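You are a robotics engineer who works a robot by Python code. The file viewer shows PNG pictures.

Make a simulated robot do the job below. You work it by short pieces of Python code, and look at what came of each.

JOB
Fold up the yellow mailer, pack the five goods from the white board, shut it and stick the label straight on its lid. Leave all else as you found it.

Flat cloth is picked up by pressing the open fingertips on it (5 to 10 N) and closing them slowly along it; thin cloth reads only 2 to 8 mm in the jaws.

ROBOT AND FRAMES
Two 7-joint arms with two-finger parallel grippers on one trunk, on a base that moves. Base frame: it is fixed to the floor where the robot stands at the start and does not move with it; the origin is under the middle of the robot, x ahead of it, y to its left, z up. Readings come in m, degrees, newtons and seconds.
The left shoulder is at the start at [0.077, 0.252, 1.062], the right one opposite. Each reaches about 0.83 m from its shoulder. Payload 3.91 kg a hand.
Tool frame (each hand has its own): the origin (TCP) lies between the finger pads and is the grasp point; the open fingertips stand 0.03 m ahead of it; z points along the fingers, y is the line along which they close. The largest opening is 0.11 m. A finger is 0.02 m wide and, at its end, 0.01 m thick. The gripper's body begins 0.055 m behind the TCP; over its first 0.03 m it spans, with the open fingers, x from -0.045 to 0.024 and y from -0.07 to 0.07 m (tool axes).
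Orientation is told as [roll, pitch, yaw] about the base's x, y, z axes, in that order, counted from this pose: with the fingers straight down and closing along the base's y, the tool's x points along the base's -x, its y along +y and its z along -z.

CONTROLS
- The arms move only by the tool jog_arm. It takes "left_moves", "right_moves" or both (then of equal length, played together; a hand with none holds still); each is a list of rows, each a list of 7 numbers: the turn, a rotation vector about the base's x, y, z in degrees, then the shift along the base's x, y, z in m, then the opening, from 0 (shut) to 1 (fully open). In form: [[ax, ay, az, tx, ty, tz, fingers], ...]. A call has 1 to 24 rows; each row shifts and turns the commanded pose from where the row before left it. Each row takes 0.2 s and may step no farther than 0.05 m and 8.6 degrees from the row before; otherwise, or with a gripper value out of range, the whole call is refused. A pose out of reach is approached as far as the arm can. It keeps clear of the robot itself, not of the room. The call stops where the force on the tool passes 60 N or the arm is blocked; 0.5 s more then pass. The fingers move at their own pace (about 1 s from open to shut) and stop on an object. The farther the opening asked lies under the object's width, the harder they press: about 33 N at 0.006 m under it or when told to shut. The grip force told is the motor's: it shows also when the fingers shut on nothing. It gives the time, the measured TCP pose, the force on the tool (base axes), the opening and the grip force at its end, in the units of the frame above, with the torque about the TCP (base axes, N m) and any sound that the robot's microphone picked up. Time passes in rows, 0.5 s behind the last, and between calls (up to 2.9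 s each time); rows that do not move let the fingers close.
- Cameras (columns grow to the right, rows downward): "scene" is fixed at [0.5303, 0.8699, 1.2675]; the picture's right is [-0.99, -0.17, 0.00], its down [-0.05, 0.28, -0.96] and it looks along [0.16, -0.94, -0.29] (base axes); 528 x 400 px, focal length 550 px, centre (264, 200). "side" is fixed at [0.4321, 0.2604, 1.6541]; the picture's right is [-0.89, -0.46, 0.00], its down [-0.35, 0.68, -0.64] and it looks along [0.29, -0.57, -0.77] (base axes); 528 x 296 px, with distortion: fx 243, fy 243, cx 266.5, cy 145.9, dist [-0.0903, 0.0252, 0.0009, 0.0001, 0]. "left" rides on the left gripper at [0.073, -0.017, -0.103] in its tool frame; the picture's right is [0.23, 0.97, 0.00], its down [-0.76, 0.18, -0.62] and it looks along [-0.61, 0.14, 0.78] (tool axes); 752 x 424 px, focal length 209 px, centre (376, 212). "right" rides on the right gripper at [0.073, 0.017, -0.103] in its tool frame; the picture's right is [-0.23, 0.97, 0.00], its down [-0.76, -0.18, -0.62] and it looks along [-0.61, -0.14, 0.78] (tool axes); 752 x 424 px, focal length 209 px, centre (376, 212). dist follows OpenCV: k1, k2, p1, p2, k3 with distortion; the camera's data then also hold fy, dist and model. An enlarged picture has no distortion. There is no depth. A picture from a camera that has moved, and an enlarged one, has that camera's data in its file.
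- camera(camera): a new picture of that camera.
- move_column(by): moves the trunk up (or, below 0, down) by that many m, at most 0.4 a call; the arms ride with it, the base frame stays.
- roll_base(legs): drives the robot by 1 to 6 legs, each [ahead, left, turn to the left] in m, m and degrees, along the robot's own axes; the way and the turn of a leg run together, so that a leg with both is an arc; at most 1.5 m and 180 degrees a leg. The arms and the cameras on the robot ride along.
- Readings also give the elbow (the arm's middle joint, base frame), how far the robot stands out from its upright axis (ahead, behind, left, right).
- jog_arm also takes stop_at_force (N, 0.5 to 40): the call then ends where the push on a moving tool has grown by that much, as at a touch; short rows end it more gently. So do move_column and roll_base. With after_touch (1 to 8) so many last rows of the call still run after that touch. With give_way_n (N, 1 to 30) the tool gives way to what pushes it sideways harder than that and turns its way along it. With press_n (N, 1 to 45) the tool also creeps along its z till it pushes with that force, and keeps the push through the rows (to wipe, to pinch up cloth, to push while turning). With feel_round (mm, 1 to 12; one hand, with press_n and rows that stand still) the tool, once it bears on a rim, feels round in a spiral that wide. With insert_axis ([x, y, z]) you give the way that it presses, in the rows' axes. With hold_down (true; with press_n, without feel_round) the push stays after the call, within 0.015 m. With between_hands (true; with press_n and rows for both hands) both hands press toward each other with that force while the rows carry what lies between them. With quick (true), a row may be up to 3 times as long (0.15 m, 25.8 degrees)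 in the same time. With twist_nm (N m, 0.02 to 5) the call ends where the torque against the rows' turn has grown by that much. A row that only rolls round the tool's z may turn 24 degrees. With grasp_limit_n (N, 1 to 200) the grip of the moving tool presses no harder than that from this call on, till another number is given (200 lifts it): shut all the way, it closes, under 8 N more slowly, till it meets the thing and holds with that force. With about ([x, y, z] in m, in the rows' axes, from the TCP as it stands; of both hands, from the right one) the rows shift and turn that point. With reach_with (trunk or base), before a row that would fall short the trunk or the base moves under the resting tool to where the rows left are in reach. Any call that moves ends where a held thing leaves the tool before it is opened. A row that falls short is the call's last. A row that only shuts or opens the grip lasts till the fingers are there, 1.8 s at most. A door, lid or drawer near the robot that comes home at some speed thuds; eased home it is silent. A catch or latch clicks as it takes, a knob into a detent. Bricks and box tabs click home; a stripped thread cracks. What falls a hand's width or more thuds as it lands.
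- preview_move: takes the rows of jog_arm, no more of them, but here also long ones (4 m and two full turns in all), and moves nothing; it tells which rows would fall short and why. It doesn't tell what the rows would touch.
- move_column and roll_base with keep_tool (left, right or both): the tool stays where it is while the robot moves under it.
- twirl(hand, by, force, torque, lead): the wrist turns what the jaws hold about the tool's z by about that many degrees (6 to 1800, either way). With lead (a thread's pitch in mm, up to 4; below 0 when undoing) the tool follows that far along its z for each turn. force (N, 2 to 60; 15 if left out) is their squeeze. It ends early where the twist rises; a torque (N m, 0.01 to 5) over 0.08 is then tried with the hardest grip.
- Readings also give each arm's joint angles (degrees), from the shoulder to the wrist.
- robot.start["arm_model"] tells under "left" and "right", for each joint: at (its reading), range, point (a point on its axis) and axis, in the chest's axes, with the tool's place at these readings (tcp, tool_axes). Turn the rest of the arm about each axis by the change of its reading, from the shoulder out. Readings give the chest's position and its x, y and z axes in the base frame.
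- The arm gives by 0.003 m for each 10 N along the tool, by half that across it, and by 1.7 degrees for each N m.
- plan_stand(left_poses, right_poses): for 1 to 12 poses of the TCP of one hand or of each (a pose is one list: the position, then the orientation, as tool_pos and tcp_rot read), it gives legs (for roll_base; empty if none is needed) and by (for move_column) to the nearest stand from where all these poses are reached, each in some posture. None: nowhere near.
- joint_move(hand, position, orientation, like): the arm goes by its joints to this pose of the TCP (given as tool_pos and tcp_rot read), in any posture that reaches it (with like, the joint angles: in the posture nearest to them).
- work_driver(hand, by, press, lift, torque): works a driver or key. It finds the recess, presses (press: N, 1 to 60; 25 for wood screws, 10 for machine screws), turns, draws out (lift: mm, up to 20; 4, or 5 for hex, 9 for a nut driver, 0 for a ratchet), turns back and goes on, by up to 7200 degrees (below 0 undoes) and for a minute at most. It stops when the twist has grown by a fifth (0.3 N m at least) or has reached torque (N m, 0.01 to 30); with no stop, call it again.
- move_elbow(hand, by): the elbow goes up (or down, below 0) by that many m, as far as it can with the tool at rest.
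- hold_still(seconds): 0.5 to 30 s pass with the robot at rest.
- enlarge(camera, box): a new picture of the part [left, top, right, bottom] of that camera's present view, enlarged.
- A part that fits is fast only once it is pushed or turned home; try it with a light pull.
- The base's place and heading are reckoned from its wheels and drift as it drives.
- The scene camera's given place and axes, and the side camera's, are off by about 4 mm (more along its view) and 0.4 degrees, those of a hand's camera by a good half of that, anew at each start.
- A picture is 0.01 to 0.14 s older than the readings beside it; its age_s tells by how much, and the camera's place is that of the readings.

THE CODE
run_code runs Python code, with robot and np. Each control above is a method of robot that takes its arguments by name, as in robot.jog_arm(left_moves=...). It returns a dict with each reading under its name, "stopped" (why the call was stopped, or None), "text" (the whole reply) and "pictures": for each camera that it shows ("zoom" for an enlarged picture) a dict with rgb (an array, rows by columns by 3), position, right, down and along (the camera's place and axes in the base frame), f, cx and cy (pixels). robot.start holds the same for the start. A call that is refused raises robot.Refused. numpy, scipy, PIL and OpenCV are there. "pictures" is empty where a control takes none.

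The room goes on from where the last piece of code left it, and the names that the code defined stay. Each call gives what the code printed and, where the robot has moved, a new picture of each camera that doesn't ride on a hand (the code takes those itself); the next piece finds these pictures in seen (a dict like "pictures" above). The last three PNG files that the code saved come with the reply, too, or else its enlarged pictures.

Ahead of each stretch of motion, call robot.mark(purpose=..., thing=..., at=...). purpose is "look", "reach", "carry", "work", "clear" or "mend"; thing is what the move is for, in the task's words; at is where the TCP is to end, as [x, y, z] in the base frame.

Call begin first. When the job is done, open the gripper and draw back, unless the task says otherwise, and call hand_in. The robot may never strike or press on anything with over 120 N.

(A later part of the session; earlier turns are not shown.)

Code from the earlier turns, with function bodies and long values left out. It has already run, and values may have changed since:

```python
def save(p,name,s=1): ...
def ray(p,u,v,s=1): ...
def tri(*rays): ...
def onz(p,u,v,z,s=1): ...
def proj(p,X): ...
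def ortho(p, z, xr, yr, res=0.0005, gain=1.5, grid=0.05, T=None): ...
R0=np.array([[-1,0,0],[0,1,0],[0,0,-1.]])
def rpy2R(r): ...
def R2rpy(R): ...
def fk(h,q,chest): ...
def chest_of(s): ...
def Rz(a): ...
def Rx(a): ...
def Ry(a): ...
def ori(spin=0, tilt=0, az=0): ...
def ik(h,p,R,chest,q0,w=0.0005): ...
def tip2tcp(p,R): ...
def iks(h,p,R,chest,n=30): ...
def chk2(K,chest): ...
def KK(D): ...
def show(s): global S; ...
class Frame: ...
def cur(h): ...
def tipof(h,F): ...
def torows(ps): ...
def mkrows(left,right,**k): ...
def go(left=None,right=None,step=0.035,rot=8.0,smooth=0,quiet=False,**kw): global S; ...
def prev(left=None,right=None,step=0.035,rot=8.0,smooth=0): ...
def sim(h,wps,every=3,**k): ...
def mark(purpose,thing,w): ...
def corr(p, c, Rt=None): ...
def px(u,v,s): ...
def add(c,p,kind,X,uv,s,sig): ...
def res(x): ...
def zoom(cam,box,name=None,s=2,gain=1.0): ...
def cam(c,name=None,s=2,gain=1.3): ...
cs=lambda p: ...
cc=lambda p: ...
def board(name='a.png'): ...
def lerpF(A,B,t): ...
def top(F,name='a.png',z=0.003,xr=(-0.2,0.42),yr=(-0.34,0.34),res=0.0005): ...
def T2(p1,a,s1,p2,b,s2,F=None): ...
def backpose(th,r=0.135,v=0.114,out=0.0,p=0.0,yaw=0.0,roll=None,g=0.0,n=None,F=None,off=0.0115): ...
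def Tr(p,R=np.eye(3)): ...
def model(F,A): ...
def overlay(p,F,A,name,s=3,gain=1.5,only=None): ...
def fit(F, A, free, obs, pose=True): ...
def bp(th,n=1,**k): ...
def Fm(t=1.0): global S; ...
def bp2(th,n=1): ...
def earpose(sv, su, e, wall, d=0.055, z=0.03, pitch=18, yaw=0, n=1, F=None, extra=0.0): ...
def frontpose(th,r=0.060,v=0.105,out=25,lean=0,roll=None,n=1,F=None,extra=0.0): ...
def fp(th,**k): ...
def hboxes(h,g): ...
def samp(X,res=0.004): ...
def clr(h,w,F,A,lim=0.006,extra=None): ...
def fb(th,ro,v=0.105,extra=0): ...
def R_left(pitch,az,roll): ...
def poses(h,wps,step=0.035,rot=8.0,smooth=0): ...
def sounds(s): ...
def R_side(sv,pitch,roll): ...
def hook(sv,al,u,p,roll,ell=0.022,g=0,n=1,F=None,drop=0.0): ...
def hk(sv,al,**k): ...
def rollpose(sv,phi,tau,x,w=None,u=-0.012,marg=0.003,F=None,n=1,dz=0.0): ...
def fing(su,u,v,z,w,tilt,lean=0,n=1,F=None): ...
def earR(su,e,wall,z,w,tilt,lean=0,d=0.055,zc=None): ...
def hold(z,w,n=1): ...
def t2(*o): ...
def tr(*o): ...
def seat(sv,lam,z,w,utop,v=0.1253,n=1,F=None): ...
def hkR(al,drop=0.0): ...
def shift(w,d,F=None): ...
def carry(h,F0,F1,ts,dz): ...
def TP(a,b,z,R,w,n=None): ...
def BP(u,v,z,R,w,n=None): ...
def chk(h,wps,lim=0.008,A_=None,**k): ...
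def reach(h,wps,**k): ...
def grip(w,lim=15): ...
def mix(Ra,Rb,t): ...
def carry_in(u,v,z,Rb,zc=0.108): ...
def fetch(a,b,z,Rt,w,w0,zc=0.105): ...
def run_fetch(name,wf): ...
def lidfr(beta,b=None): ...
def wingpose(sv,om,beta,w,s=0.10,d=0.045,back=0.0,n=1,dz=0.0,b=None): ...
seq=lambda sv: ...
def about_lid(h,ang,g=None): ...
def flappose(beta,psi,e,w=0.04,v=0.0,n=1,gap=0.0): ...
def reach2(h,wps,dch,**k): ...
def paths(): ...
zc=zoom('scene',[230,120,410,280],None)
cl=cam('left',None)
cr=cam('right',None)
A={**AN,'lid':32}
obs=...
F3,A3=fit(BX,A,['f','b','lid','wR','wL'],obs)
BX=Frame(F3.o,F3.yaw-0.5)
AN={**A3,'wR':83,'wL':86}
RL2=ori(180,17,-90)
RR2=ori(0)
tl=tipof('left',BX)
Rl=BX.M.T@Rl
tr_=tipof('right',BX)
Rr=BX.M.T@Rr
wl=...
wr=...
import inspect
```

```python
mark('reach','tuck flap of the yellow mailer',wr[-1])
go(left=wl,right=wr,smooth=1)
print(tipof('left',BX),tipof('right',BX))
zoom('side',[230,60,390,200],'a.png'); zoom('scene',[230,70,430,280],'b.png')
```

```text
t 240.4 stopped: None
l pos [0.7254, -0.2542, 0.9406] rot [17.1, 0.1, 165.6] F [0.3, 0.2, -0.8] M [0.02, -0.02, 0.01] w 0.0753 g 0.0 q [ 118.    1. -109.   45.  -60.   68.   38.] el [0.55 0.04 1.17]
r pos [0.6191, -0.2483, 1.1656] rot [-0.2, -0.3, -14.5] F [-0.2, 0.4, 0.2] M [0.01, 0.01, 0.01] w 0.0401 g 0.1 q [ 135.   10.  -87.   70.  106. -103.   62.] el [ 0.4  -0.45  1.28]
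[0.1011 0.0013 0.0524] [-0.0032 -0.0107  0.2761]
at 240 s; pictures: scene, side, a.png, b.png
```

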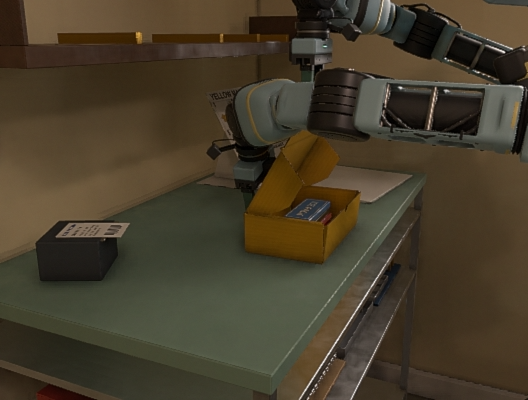

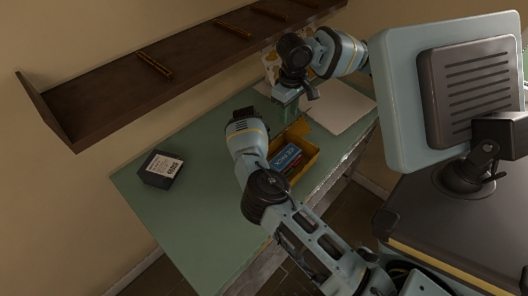

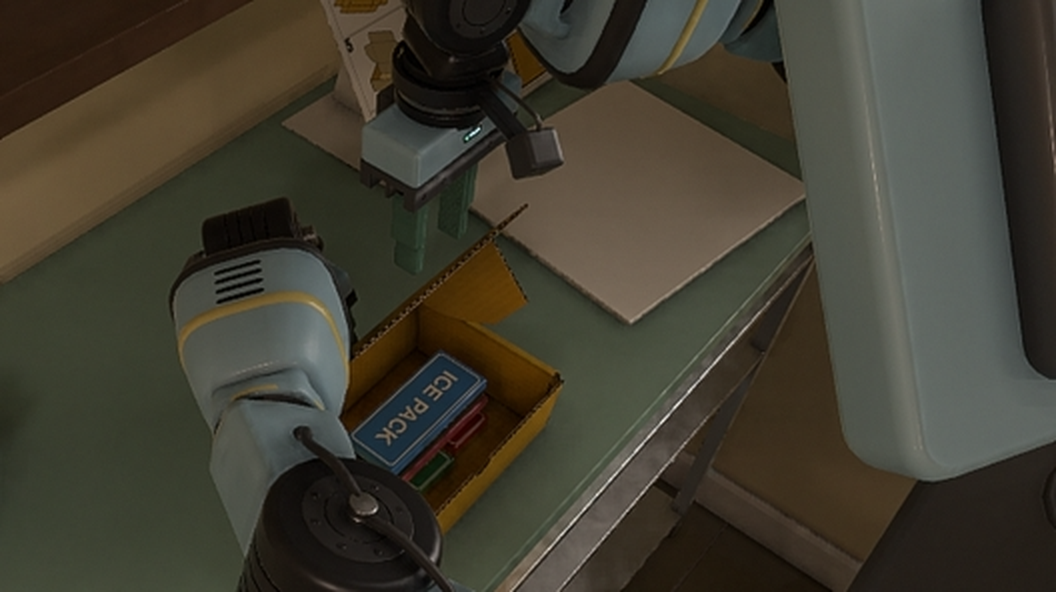

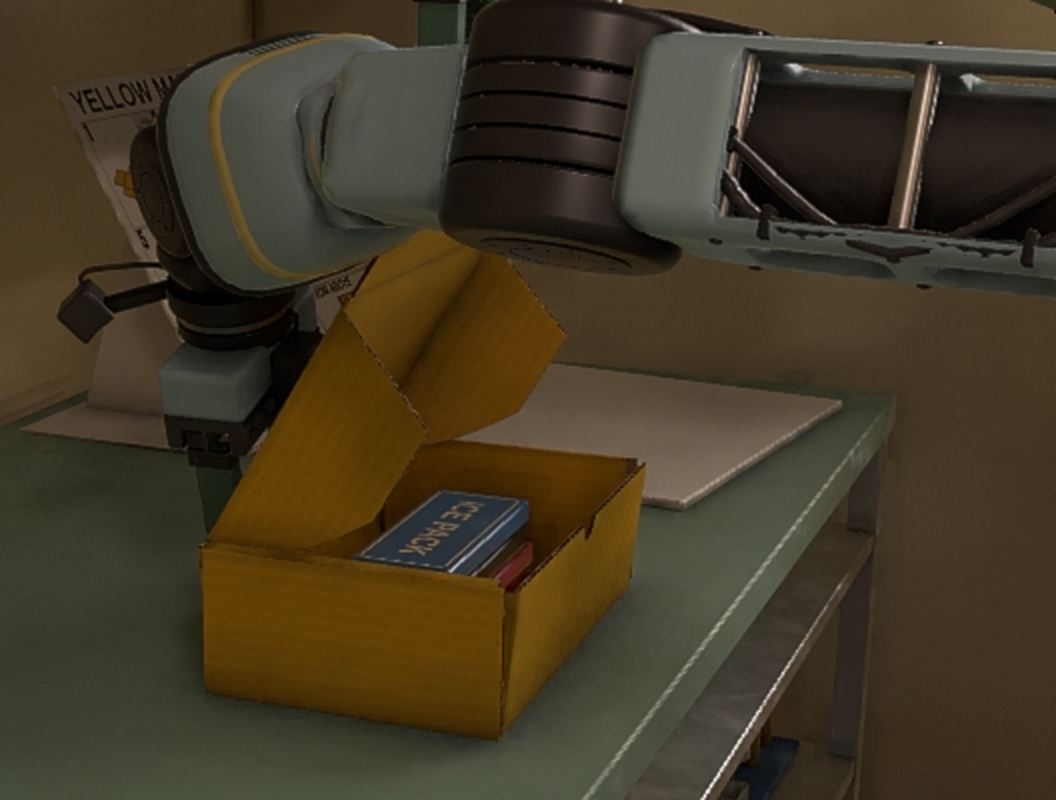

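```python
pr=cam('right',None); pl=cam('left','c.png')
overlay(pr,BX,AN,'a.png',s=2)
ps=zoom('scene',[250,110,380,240],None)
overlay(ps,BX,AN,'b.png',s=1)
def tipBX(wp):
    p,R=wp[0],wp[1]
    return np.round(BX.l(np.array(p)+R[:,2]*0.03),4)
for b,ps_,e in [(30,2,0.066),(44,16,0.068),(49,30,0.065),(49,42,0.062),(50,44,0.042),(52,65,0.042),(56,85,0.042),(62,100,0.042),(69,98,0.042)]:
    h,L,N=lidfr(b)
    print(b,ps_,e,tipBX(flappose(b,ps_,e)),'crease',np.round(h+L*0.1535,4))
```

```text
30 2 0.066 [-0.0153 -0.      0.2689] crease [0.0084 0.     0.2122]
44 16 0.068 [-0.0696  0.      0.2249] crease [-0.0215  0.      0.1896]
49 30 0.065 [-0.0842 -0.      0.1938] crease [-0.0307  0.      0.1799]
49 42 0.062 [-0.1027 -0.      0.1803] crease [-0.0307  0.      0.1799]
50 44 0.042 [-0.0845 -0.      0.1765] crease [-0.0325  0.      0.1779]
52 65 0.042 [-0.0839  0.      0.156 ] crease [-0.0358  0.      0.1737]
56 85 0.042 [-0.0797  0.      0.1334] crease [-0.0421  0.      0.1651]
62 100 0.042 [-0.0748  0.      0.1118] crease [-0.0504  0.      0.1513]
69 98 0.042 [-0.0791  0.      0.0936] crease [-0.0582  0.      0.1342]
at 240 s; pictures: c.png, a.png, b.png
```

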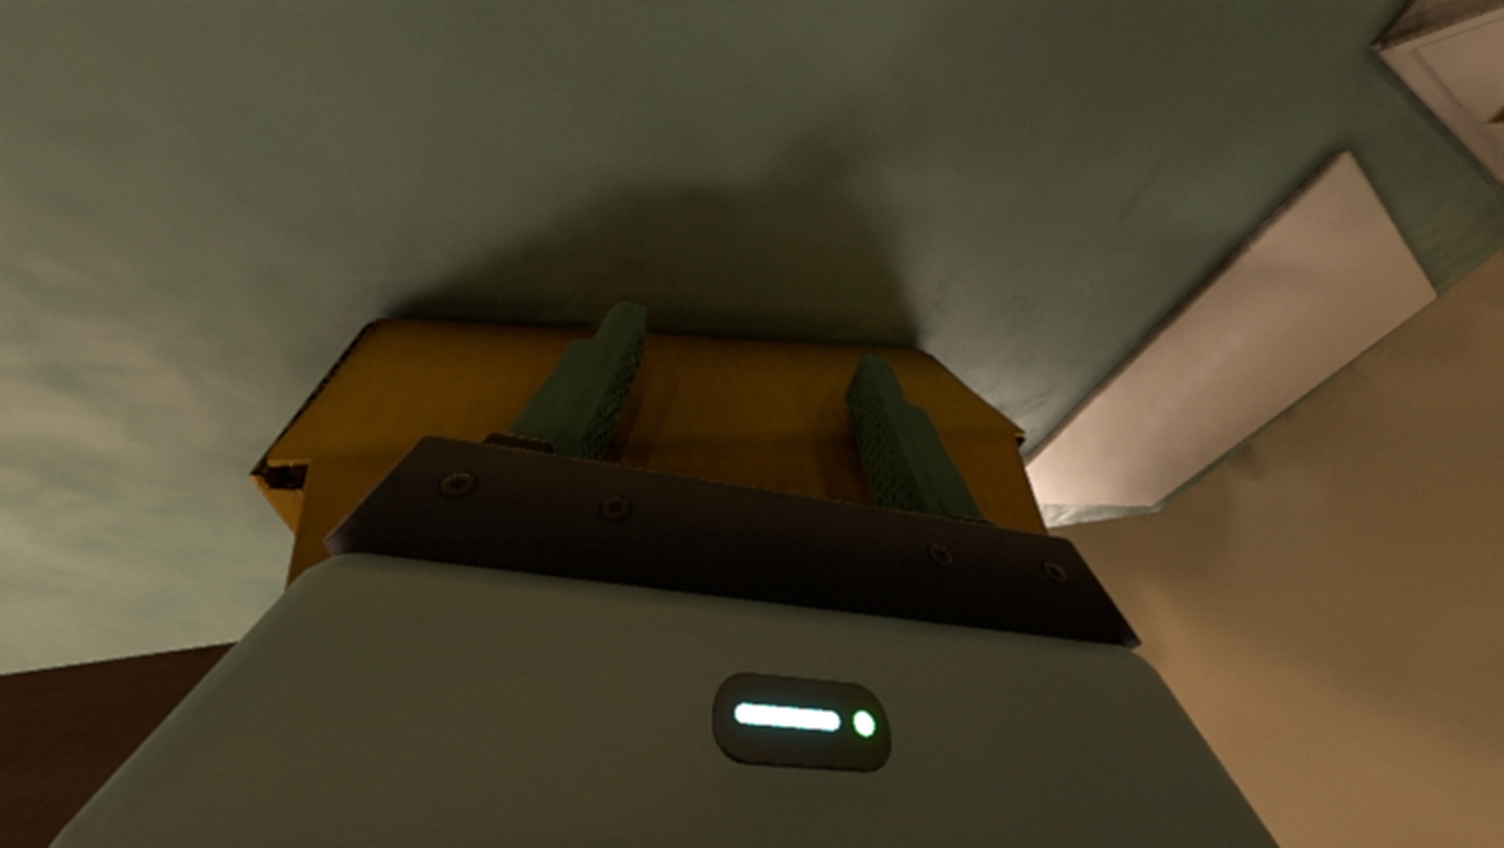

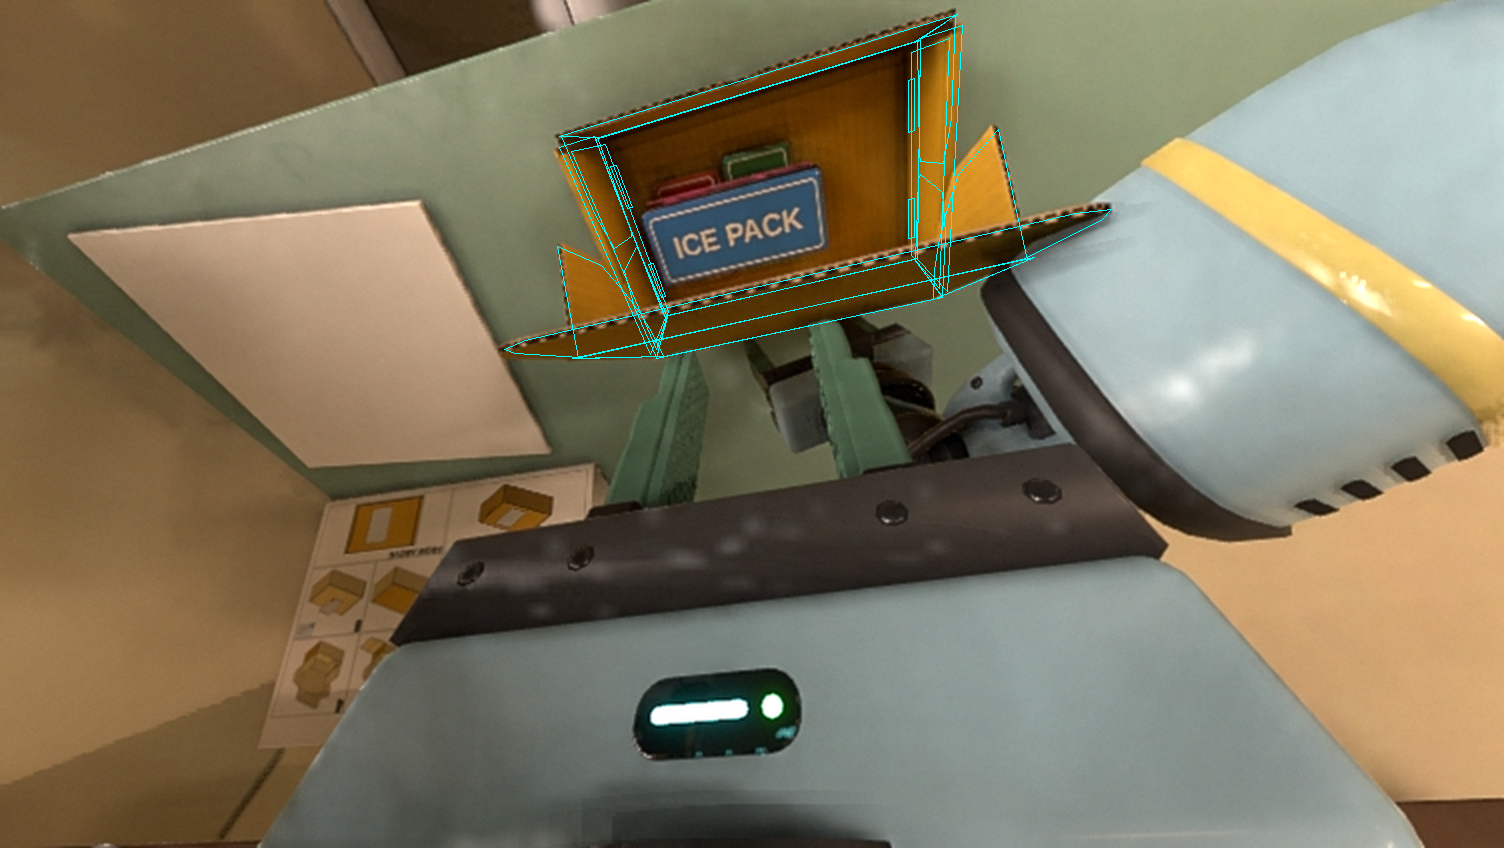

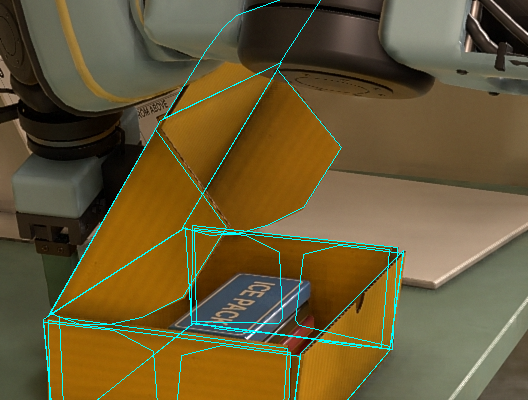

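```python
V=-0.01
w1=[flappose(30,2,0.066,v=V),flappose(37,8,0.067,v=V),flappose(44,16,0.067,v=V),flappose(48,28,0.065,v=V),flappose(49,39,0.062,v=V)]
w1=[list(w[:3])+[2] for w in w1]
for w in w1: print(tipBX(w))
print(reach('right',w1,smooth=1))
mark('work','tuck flap of the yellow mailer',w1[-1])
go(right=w1,smooth=1)
pr=cam('right','c.png')
ps=zoom('scene',[250,110,380,240],'b.png')
pd=zoom('side',[230,80,390,220],'a.png')
```

```text
[-0.0153 -0.01    0.2689]
[-0.0436 -0.01    0.2503]
[-0.0688 -0.01    0.2244]
[-0.0817 -0.01    0.1991]
[-0.0826 -0.01    0.1836]
n 11 err 0.0 qmin [ 128.   10.  -89.   70.  104. -103.   62.] qmax [135.  18. -87.  98. 107. -93.  80.] elbow b -0.37 -0.32
None
Traceback (most recent call last):
  File "code139", line 6, in <module>
    mark('work','tuck flap of the yellow mailer',w1[-1])
    ~~~~^^^^^^^^^^^^^^^^^^^^^^^^^^^^^^^^^^^^^^^^^^^^^^^^
  File "code14", line 71, in mark
    def mark(purpose,thing,w): robot.mark(purpose=purpose,thing=thing,at=[float(x) for x in (w[0] if isinstance(w,tuple) else w)])
                                                                          ~~~~~^^^
TypeError: only length-1 arrays can be converted to Python scalars
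at 240 s; pictures: none, as the robot has not moved
```

```python
w1=[tuple(w) for w in w1]
mark('work','tuck flap of the yellow mailer',w1[-1])
go(right=w1,smooth=1)
pr=cam('right','c.png')
ps=zoom('scene',[250,110,380,240],'b.png')
pd=zoom('side',[230,80,390,220],'a.png')
```

```text
t 242.7 stopped: None
l pos [0.7254, -0.2541, 0.9409] rot [17.4, 0.1, 165.6] F [0.0, -0.1, -0.4] M [-0.02, -0.02, 0.0] w 0.0753 g 0.1 q [ 118.    1. -109.   45.  -60.   68.   39.] el [0.55 0.04 1.17]
r pos [0.5417, -0.2279, 1.0732] rot [0.0, 0.0, -14.5] F [-0.1, -0.1, 1.8] M [-0.04, 0.02, 0.02] w 0.0401 g 0.0 q [129.  18. -90.  98. 104. -93.  80.] el [ 0.39 -0.49  1.24]
at 243 s; pictures: scene, side, c.png, b.png, a.png
```

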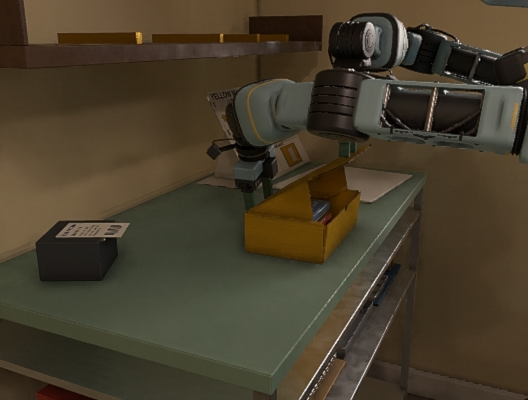

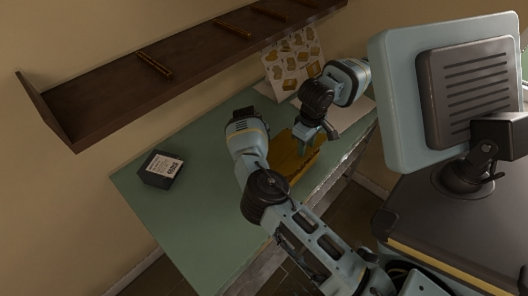

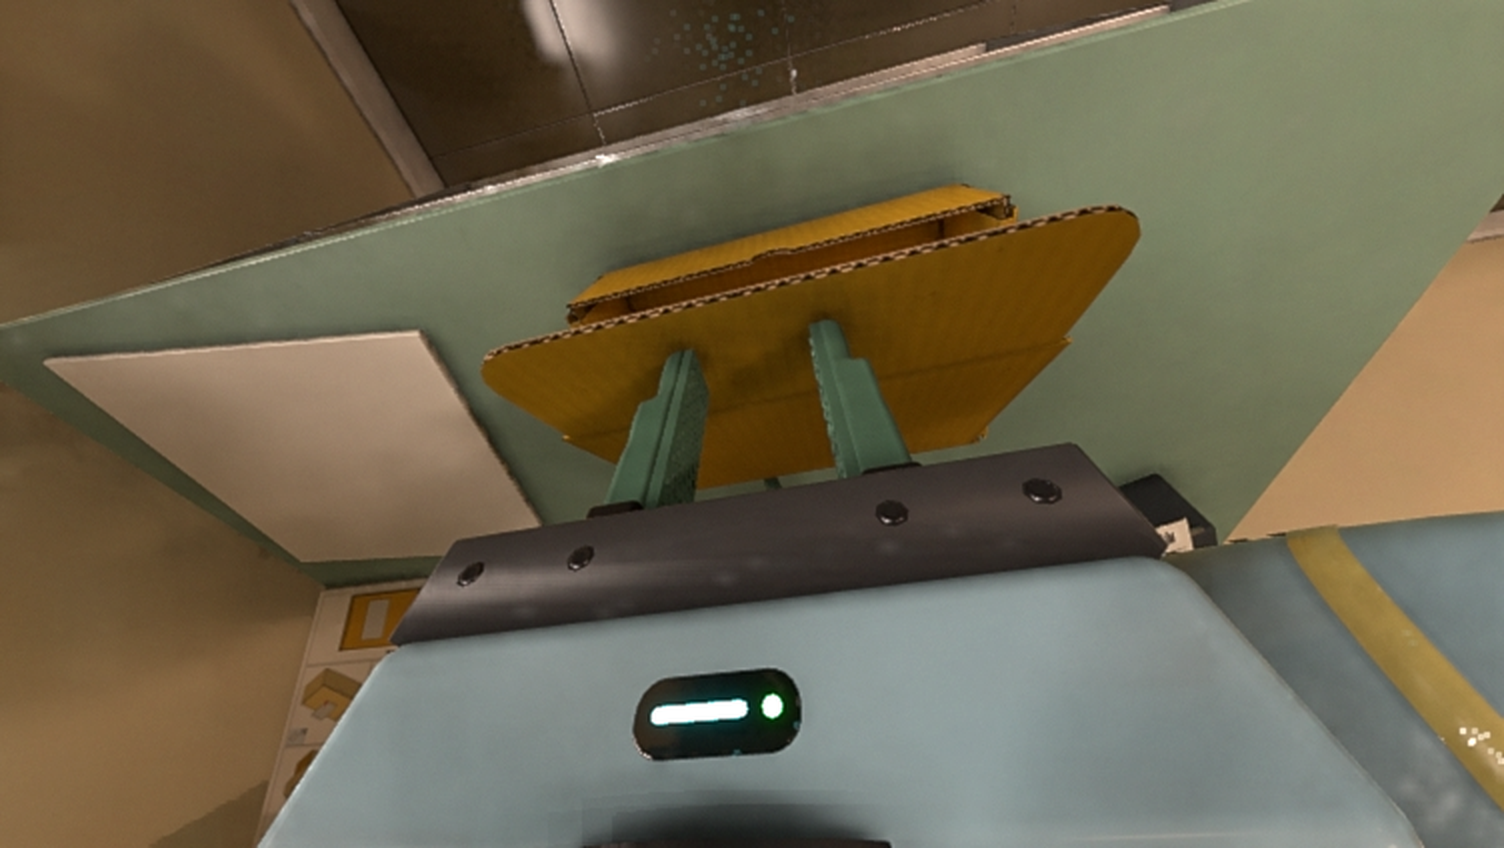

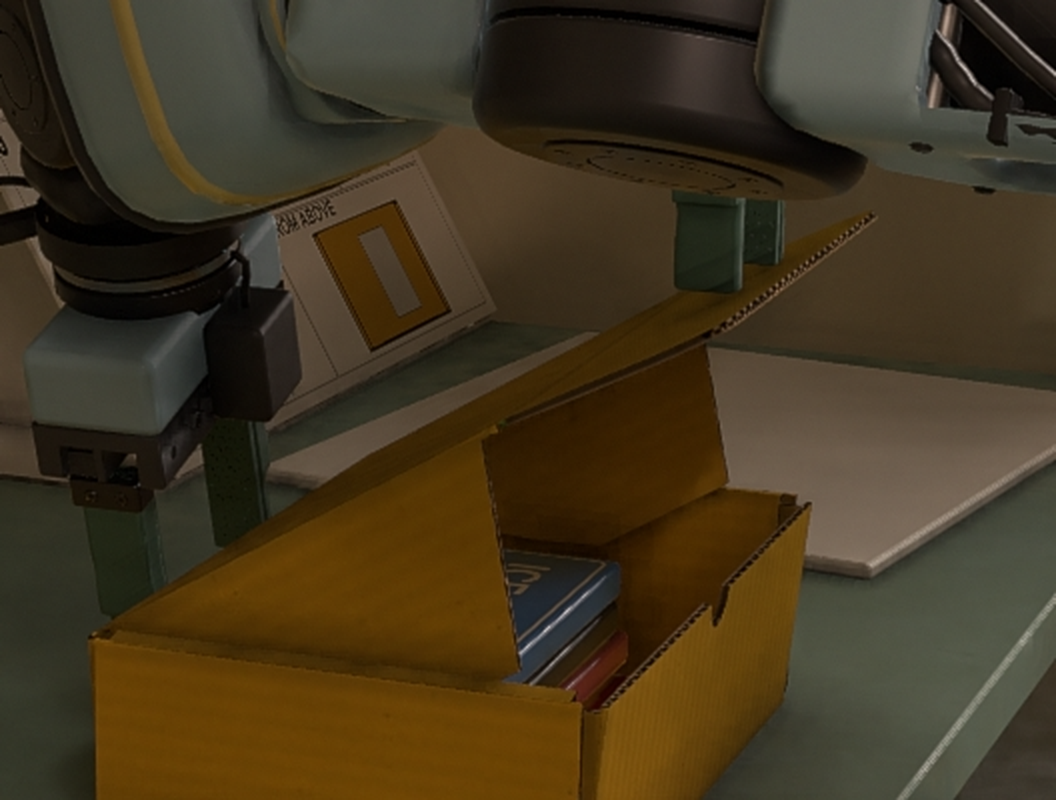

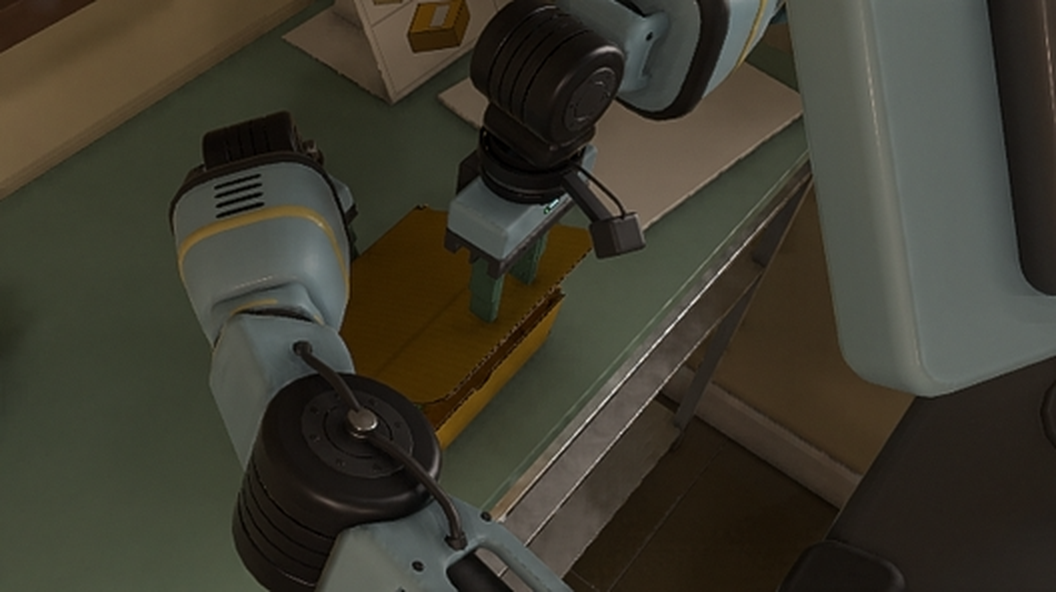

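```python
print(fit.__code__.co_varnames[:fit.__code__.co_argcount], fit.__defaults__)
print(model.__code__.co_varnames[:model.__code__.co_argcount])
m=model(AN) if model.__code__.co_argcount==1 else model(BX,AN)
print(type(m), list(m.keys()) if isinstance(m,dict) else len(m))
A2=dict(AN); A2['lid']=58+90-85.2; A2['flap']=5
overlay(pr,BX,A2,'a.png',s=2); overlay(ps,BX,A2,'b.png',s=2)
```

```text
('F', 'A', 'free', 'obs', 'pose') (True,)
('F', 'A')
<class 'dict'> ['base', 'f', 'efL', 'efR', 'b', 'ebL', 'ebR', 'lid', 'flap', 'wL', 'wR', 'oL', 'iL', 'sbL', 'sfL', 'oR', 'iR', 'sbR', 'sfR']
at 243 s; pictures: a.png, b.png
```

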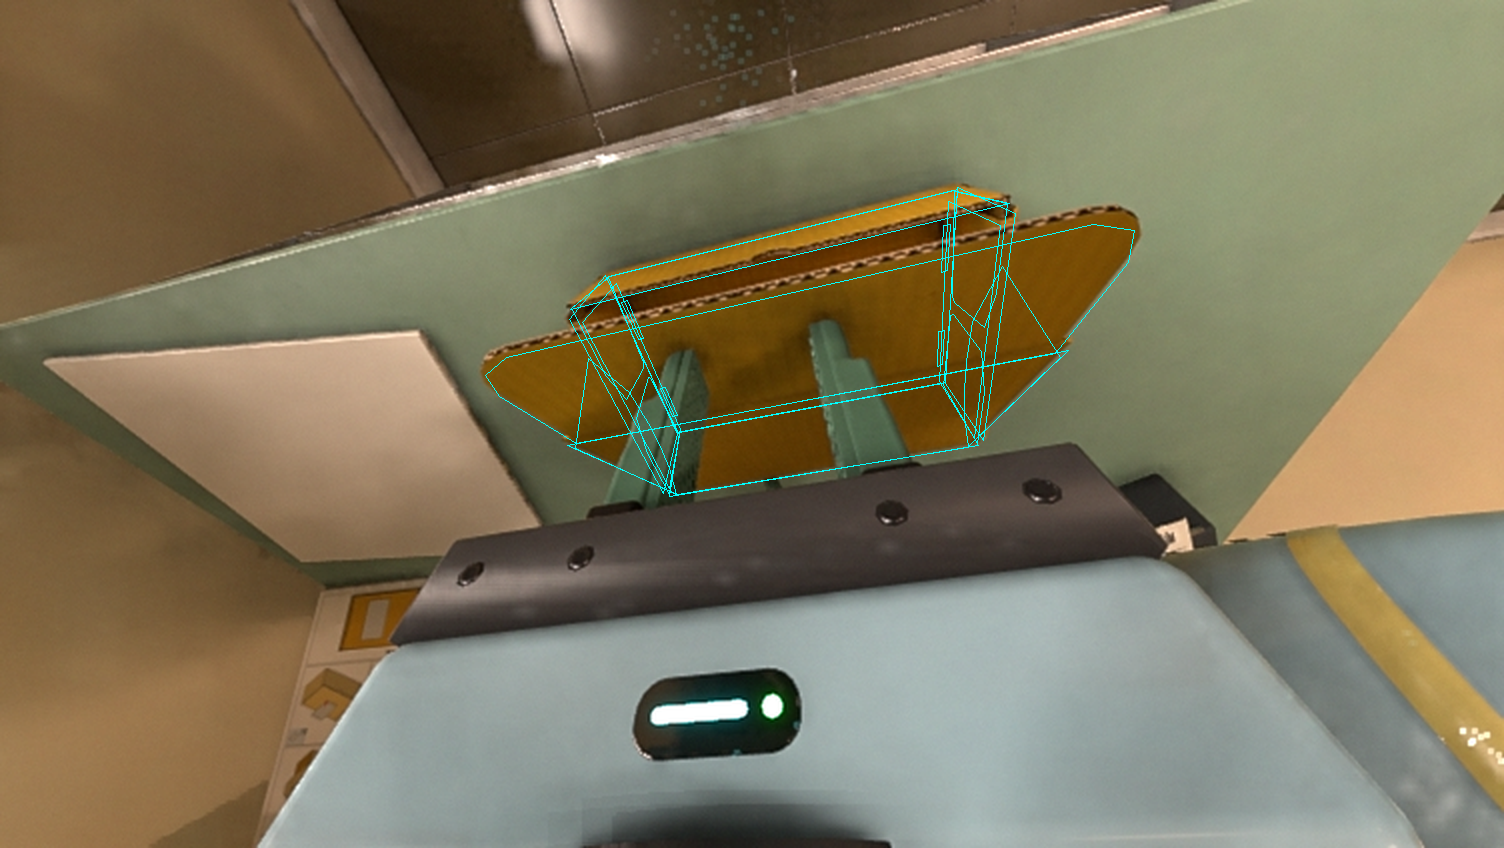

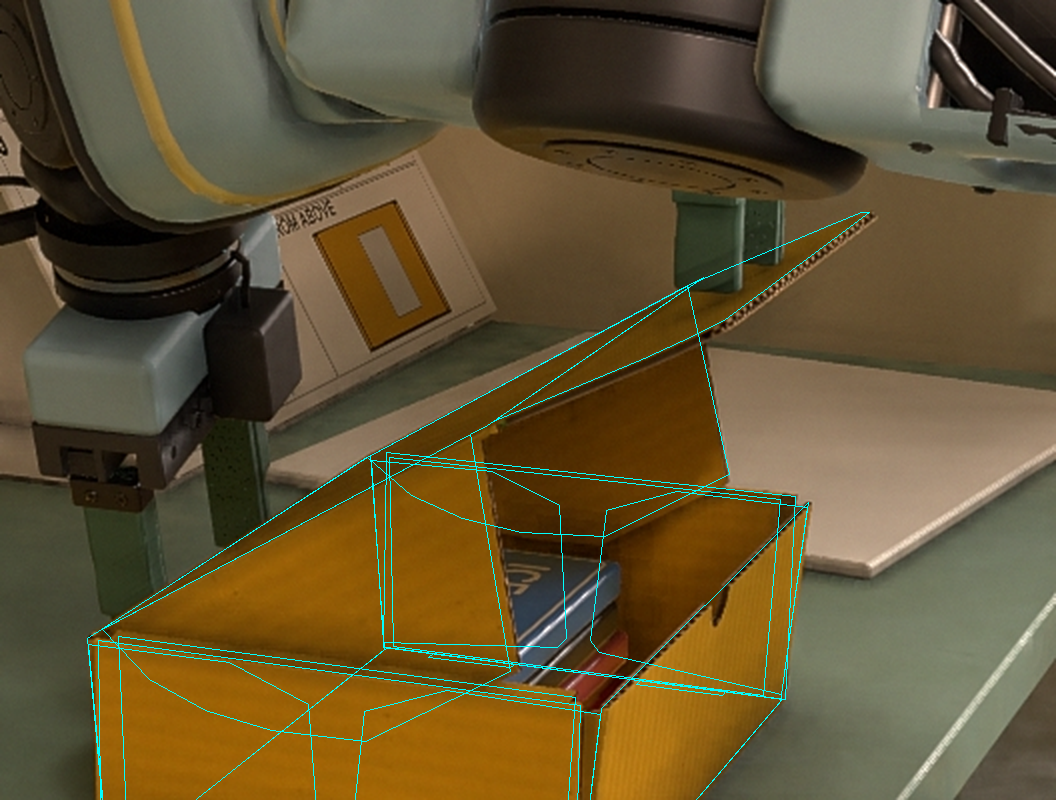

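```python
AN=dict(AN); AN['lid']=59+90-85.2; AN['flap']=5
m=model(BX,AN)
h,L,N=lidfr(59)
print(h,L,N)
for k in ('wR','flap','lid','f'):
    P=m[k]
    P=P[0] if isinstance(P,tuple) else P
    Q=np.array([BX.l(p) for p in P])
    print(k); print(np.round(np.c_[Q,(Q-h)@L,(Q-h)@N],4))
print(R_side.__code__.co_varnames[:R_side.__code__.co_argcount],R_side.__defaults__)
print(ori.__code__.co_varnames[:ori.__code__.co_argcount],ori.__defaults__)
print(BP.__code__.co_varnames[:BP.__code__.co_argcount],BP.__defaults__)
print(R0, ori(0,30,0), ori(0,30,90))
zoom('right',[230,80,600,260],'a.png')
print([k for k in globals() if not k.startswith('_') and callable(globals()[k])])
```

```text
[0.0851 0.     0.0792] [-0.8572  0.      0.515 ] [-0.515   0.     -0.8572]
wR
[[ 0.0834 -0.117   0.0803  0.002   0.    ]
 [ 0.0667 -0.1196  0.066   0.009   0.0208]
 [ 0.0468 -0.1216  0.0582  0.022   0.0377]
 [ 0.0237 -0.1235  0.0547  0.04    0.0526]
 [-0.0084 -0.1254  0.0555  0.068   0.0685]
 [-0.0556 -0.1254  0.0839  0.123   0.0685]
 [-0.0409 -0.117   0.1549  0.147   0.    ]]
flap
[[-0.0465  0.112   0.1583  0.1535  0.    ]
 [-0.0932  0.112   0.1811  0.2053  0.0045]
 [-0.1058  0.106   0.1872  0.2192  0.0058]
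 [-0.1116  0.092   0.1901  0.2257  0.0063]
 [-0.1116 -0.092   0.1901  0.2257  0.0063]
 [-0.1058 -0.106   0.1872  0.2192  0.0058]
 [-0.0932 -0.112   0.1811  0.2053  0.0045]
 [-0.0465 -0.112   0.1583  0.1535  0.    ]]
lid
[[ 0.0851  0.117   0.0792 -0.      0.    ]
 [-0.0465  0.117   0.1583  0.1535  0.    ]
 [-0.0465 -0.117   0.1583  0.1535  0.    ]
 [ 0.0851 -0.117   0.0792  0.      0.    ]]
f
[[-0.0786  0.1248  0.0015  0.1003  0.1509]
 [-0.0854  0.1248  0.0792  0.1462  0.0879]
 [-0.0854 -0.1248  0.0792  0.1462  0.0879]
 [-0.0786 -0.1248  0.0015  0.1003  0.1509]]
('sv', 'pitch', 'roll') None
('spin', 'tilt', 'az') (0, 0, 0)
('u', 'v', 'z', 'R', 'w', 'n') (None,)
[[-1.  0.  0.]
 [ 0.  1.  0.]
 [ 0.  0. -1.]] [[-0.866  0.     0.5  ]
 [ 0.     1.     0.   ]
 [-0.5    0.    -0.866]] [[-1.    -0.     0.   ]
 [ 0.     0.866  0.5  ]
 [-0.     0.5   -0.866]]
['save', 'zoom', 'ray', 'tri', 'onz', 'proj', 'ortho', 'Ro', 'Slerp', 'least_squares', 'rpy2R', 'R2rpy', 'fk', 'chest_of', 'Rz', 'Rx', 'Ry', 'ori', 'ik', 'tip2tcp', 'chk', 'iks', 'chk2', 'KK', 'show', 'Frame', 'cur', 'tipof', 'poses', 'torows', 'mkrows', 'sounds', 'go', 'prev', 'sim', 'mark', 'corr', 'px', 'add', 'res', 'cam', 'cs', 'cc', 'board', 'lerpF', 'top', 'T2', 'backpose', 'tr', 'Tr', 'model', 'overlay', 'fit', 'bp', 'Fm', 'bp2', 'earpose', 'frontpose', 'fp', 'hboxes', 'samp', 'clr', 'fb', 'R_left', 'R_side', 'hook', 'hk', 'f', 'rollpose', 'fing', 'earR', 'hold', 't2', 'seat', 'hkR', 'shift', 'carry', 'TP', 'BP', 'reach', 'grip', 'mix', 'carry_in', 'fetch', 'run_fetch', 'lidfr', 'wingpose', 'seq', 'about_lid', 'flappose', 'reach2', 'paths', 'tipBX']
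at 243 s; pictures: a.png
```

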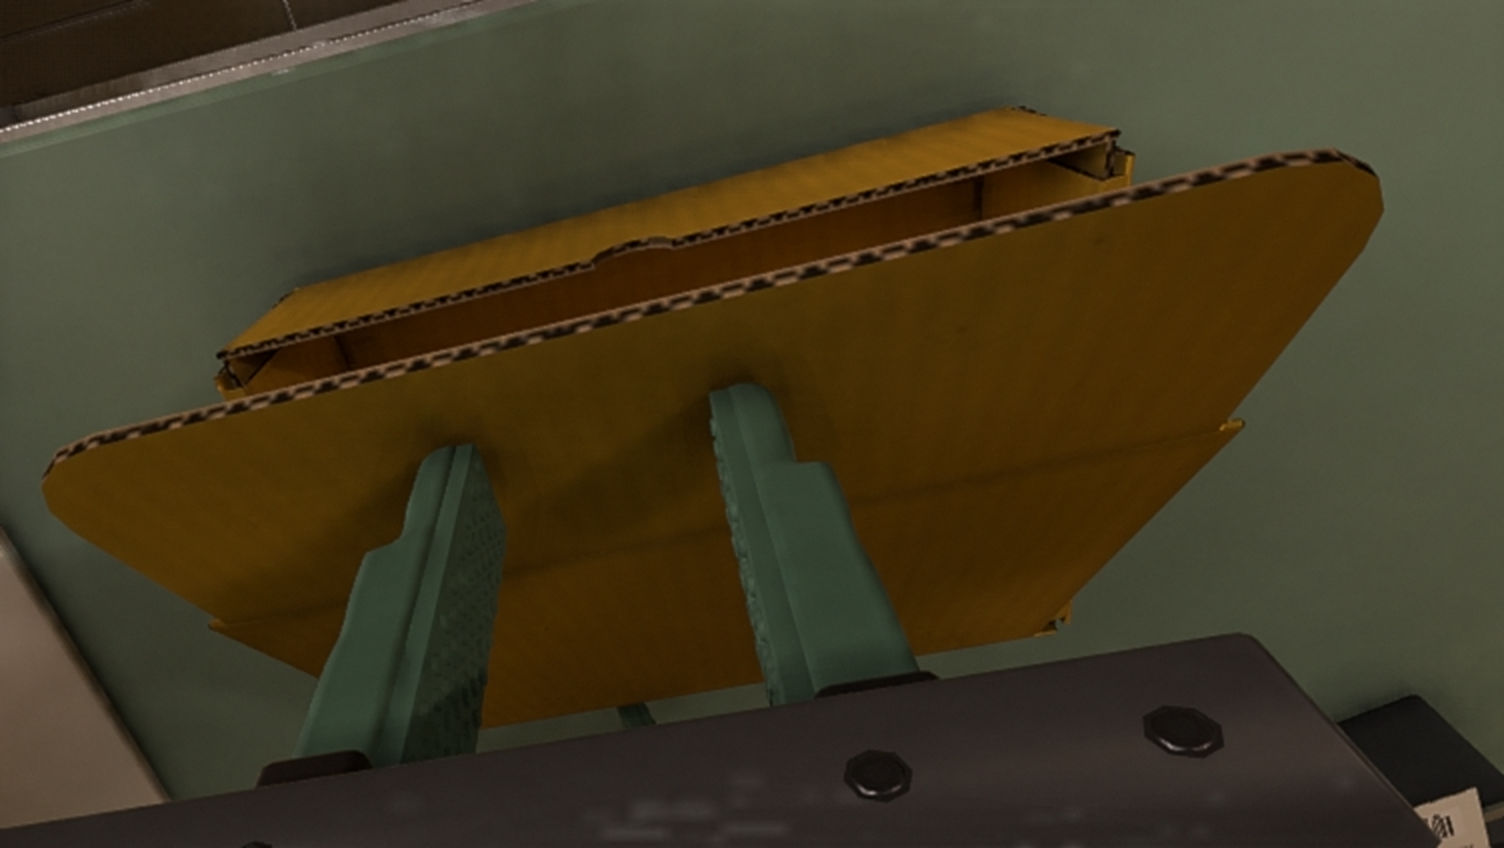

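```python
pz=zoom('right',[230,80,600,260],None)
print(pz['rgb'].shape)
def rayBX(p,x,y):
    d=np.array(p['along'])+np.array(p['right'])*(x/2-p['cx'])/p['f']+np.array(p['down'])*(y/2-p['cy'])/p['f']
    o=np.array(p['position']); return BX.l(o), BX.l(o+d)-BX.l(o)
t=tipof('right',BX); print('tip',t)
for nm,(x,y) in {'Lfin':(735,384),'Rfin':(452,446)}.items():
    o,d=rayBX(pz,x,y); s=(t[2]-o[2])/d[2]; print(nm,np.round(o+s*d,4))
c0=t+np.array([-0.01,0,0]); a=np.radians(64); nn=np.array([np.cos(a),0,np.sin(a)]); D=np.array([-np.sin(a),0,np.cos(a)])
for nm,(x,y) in {'edge1':(200,420),'edge2':(500,352),'edge3':(800,282),'edge4':(1200,187),'notchL':(1243,425),'notchR':(208,626),'crease':(700,537)}.items():
    o,d=rayBX(pz,x,y); s=((c0-o)@nn)/(d@nn); P=o+s*d; print(nm,np.round(P,4),'along flap from near corner',round((P-c0)@D,4))
for nm,(x,y) in {'fw1':(230,357),'fw2':(560,272),'fw3':(800,214),'fw4':(1115,136)}.items():
    o,d=rayBX(pz,x,y); s=(0.0792-o[2])/d[2]; print(nm,np.round(o+s*d,4))
```

```text
(424, 752, 3)
tip [-0.0834 -0.01    0.1837]
Lfin [-0.0937  0.0154  0.1837]
Rfin [-0.0935 -0.0355  0.1837]
edge1 [-0.1118 -0.0715  0.1927] along flap from near corner 0.0204
edge2 [-0.1116 -0.02    0.1926] along flap from near corner 0.0202
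edge3 [-0.1118  0.0263  0.1927] along flap from near corner 0.0204
edge4 [-0.1123  0.0809  0.1929] along flap from near corner 0.021
notchL [-0.0515  0.1156  0.1633] along flap from near corner -0.0466
notchR [-0.0503 -0.1161  0.1627] along flap from near corner -0.048
crease [-0.0483  0.0045  0.1617] along flap from near corner -0.0502
fw1 [-0.086  -0.1221  0.0792]
fw2 [-0.0875 -0.0207  0.0792]
fw3 [-0.0875  0.0453  0.0792]
fw4 [-0.0879  0.1242  0.0792]
at 243 s; pictures: 431_zoom.png
```

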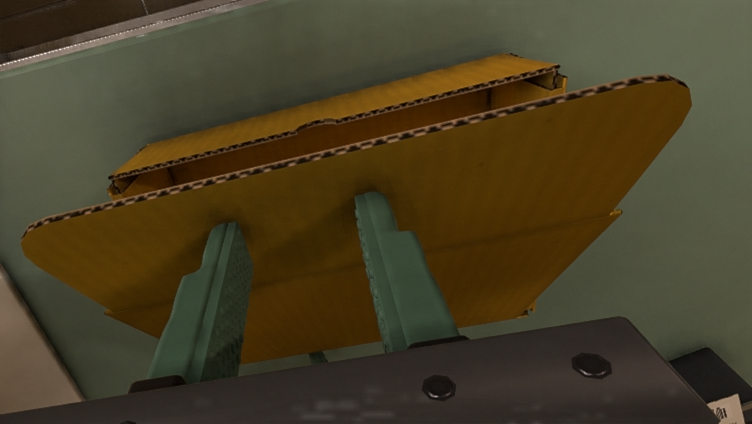

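```python
HH=np.array([0.084,0,0.0792])
def edgepose(E,lam,x,w=0.04,n=1,v=-0.01):
    # E: contact point (u,z); lam: lean of the hand back toward the robot; x: where on the tip's end face (+ toward near corner)
    R=ori(0,lam,0)
    t=np.array([E[0],v,E[1]])-R[:,0]*x
    return BP(t[0],t[1],t[2],R,w,n)
def Epol(th,rho): 
    a=np.radians(th); return (HH[0]-rho*np.sin(a),HH[2]+rho*np.cos(a))
r0=0.2263
w2=[edgepose(Epol(58.2,r0-0.010),8,0.01,n=1),edgepose(Epol(56.3,r0),16,0.01,n=1),edgepose(Epol(55,r0),24,0.003,n=2)]
for w in w2: print(tipBX(w))
tl=tipof('left',BX)
wlb=[BP(0.0972,0.0,0.052,RL2,0.075,4)]
print(tl,tipBX(wlb[0]))
# later part, for reach only
def Eflap(b,ps,e=0.0715):
    a=np.radians(b); c=np.radians(b+ps)
    return (HH[0]-0.1545*np.sin(a)-e*np.sin(c),HH[2]+0.1545*np.cos(a)+e*np.cos(c))
w3=[edgepose(Epol(54.5,r0-0.002),34,0.003),edgepose(Epol(54.5,r0-0.005),43,0.003)]+[edgepose(Eflap(b,p),l,0.003) for b,p,l in [(50,30,44),(50,45,44),(51,60,43),(53,75,38)]]
for w in w3: print(tipBX(w))
reach('right',w2+w3,smooth=1)
r=prev(right=w2+w3)
```

```text
[-0.0899 -0.01    0.1946]
[-0.0947 -0.01    0.2075]
[-0.0986 -0.01    0.2102]
[0.1011 0.0012 0.0528] [0.0972 0.     0.052 ]
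[-0.0961 -0.01    0.2111]
[-0.094  -0.01    0.2098]
[-0.1026 -0.01    0.193 ]
[-0.1034 -0.01    0.1744]
[-0.1006 -0.01    0.1529]
[-0.0934 -0.01    0.13  ]
n 13 err 0.0 qmin [ 129.   16. -103.   98.   60.  -93.   80.] qmax [138.  20. -89. 132. 104. -88. 117.] elbow b -0.39 -0.36
rows 12 every row is in reach
at 243 s; pictures: scene, side
```

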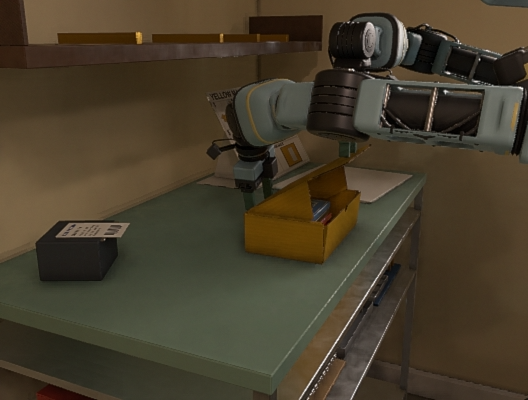

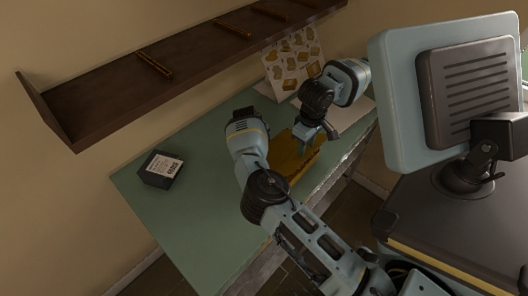

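```python
w2=[edgepose(Epol(58.2,r0-0.010),8,0.01,n=2),edgepose(Epol(56.3,r0),16,0.01,n=2),edgepose(Epol(55,r0),24,0.003,n=2)]
wlb=[BP(0.0972,0.0,0.052,RL2,0.075,6)]
mark('work','tuck flap of the yellow mailer',w2[-1])
go(left=wlb,right=w2)
print(tipof('right',BX),tipof('left',BX))
pz=zoom('right',[230,80,600,260],'c.png')
ps=zoom('scene',[290,110,390,190],'b.png')
pd=zoom('side',[270,90,360,170],'a.png')
```

```text
t 244.3 stopped: None
l pos [0.7215, -0.2565, 0.9407] rot [16.8, -0.1, 165.6] F [-0.2, 0.3, -0.4] M [0.01, 0.02, 0.03] w 0.0753 g 0.0 q [ 118.    2. -109.   47.  -60.   68.   40.] el [0.55 0.04 1.17]
r pos [0.5155, -0.2208, 1.0977] rot [0.3, -24.2, -14.4] F [0.0, 0.0, 0.3] M [-0.02, -0.01, -0.03] w 0.0401 g 0.0 q [137.  20. -91. 118.  87. -89.  97.] el [ 0.37 -0.5   1.28]
[-0.0983 -0.0095  0.2108] [ 0.0978 -0.0018  0.0525]
at 244 s; pictures: scene, side, c.png, b.png, a.png
```

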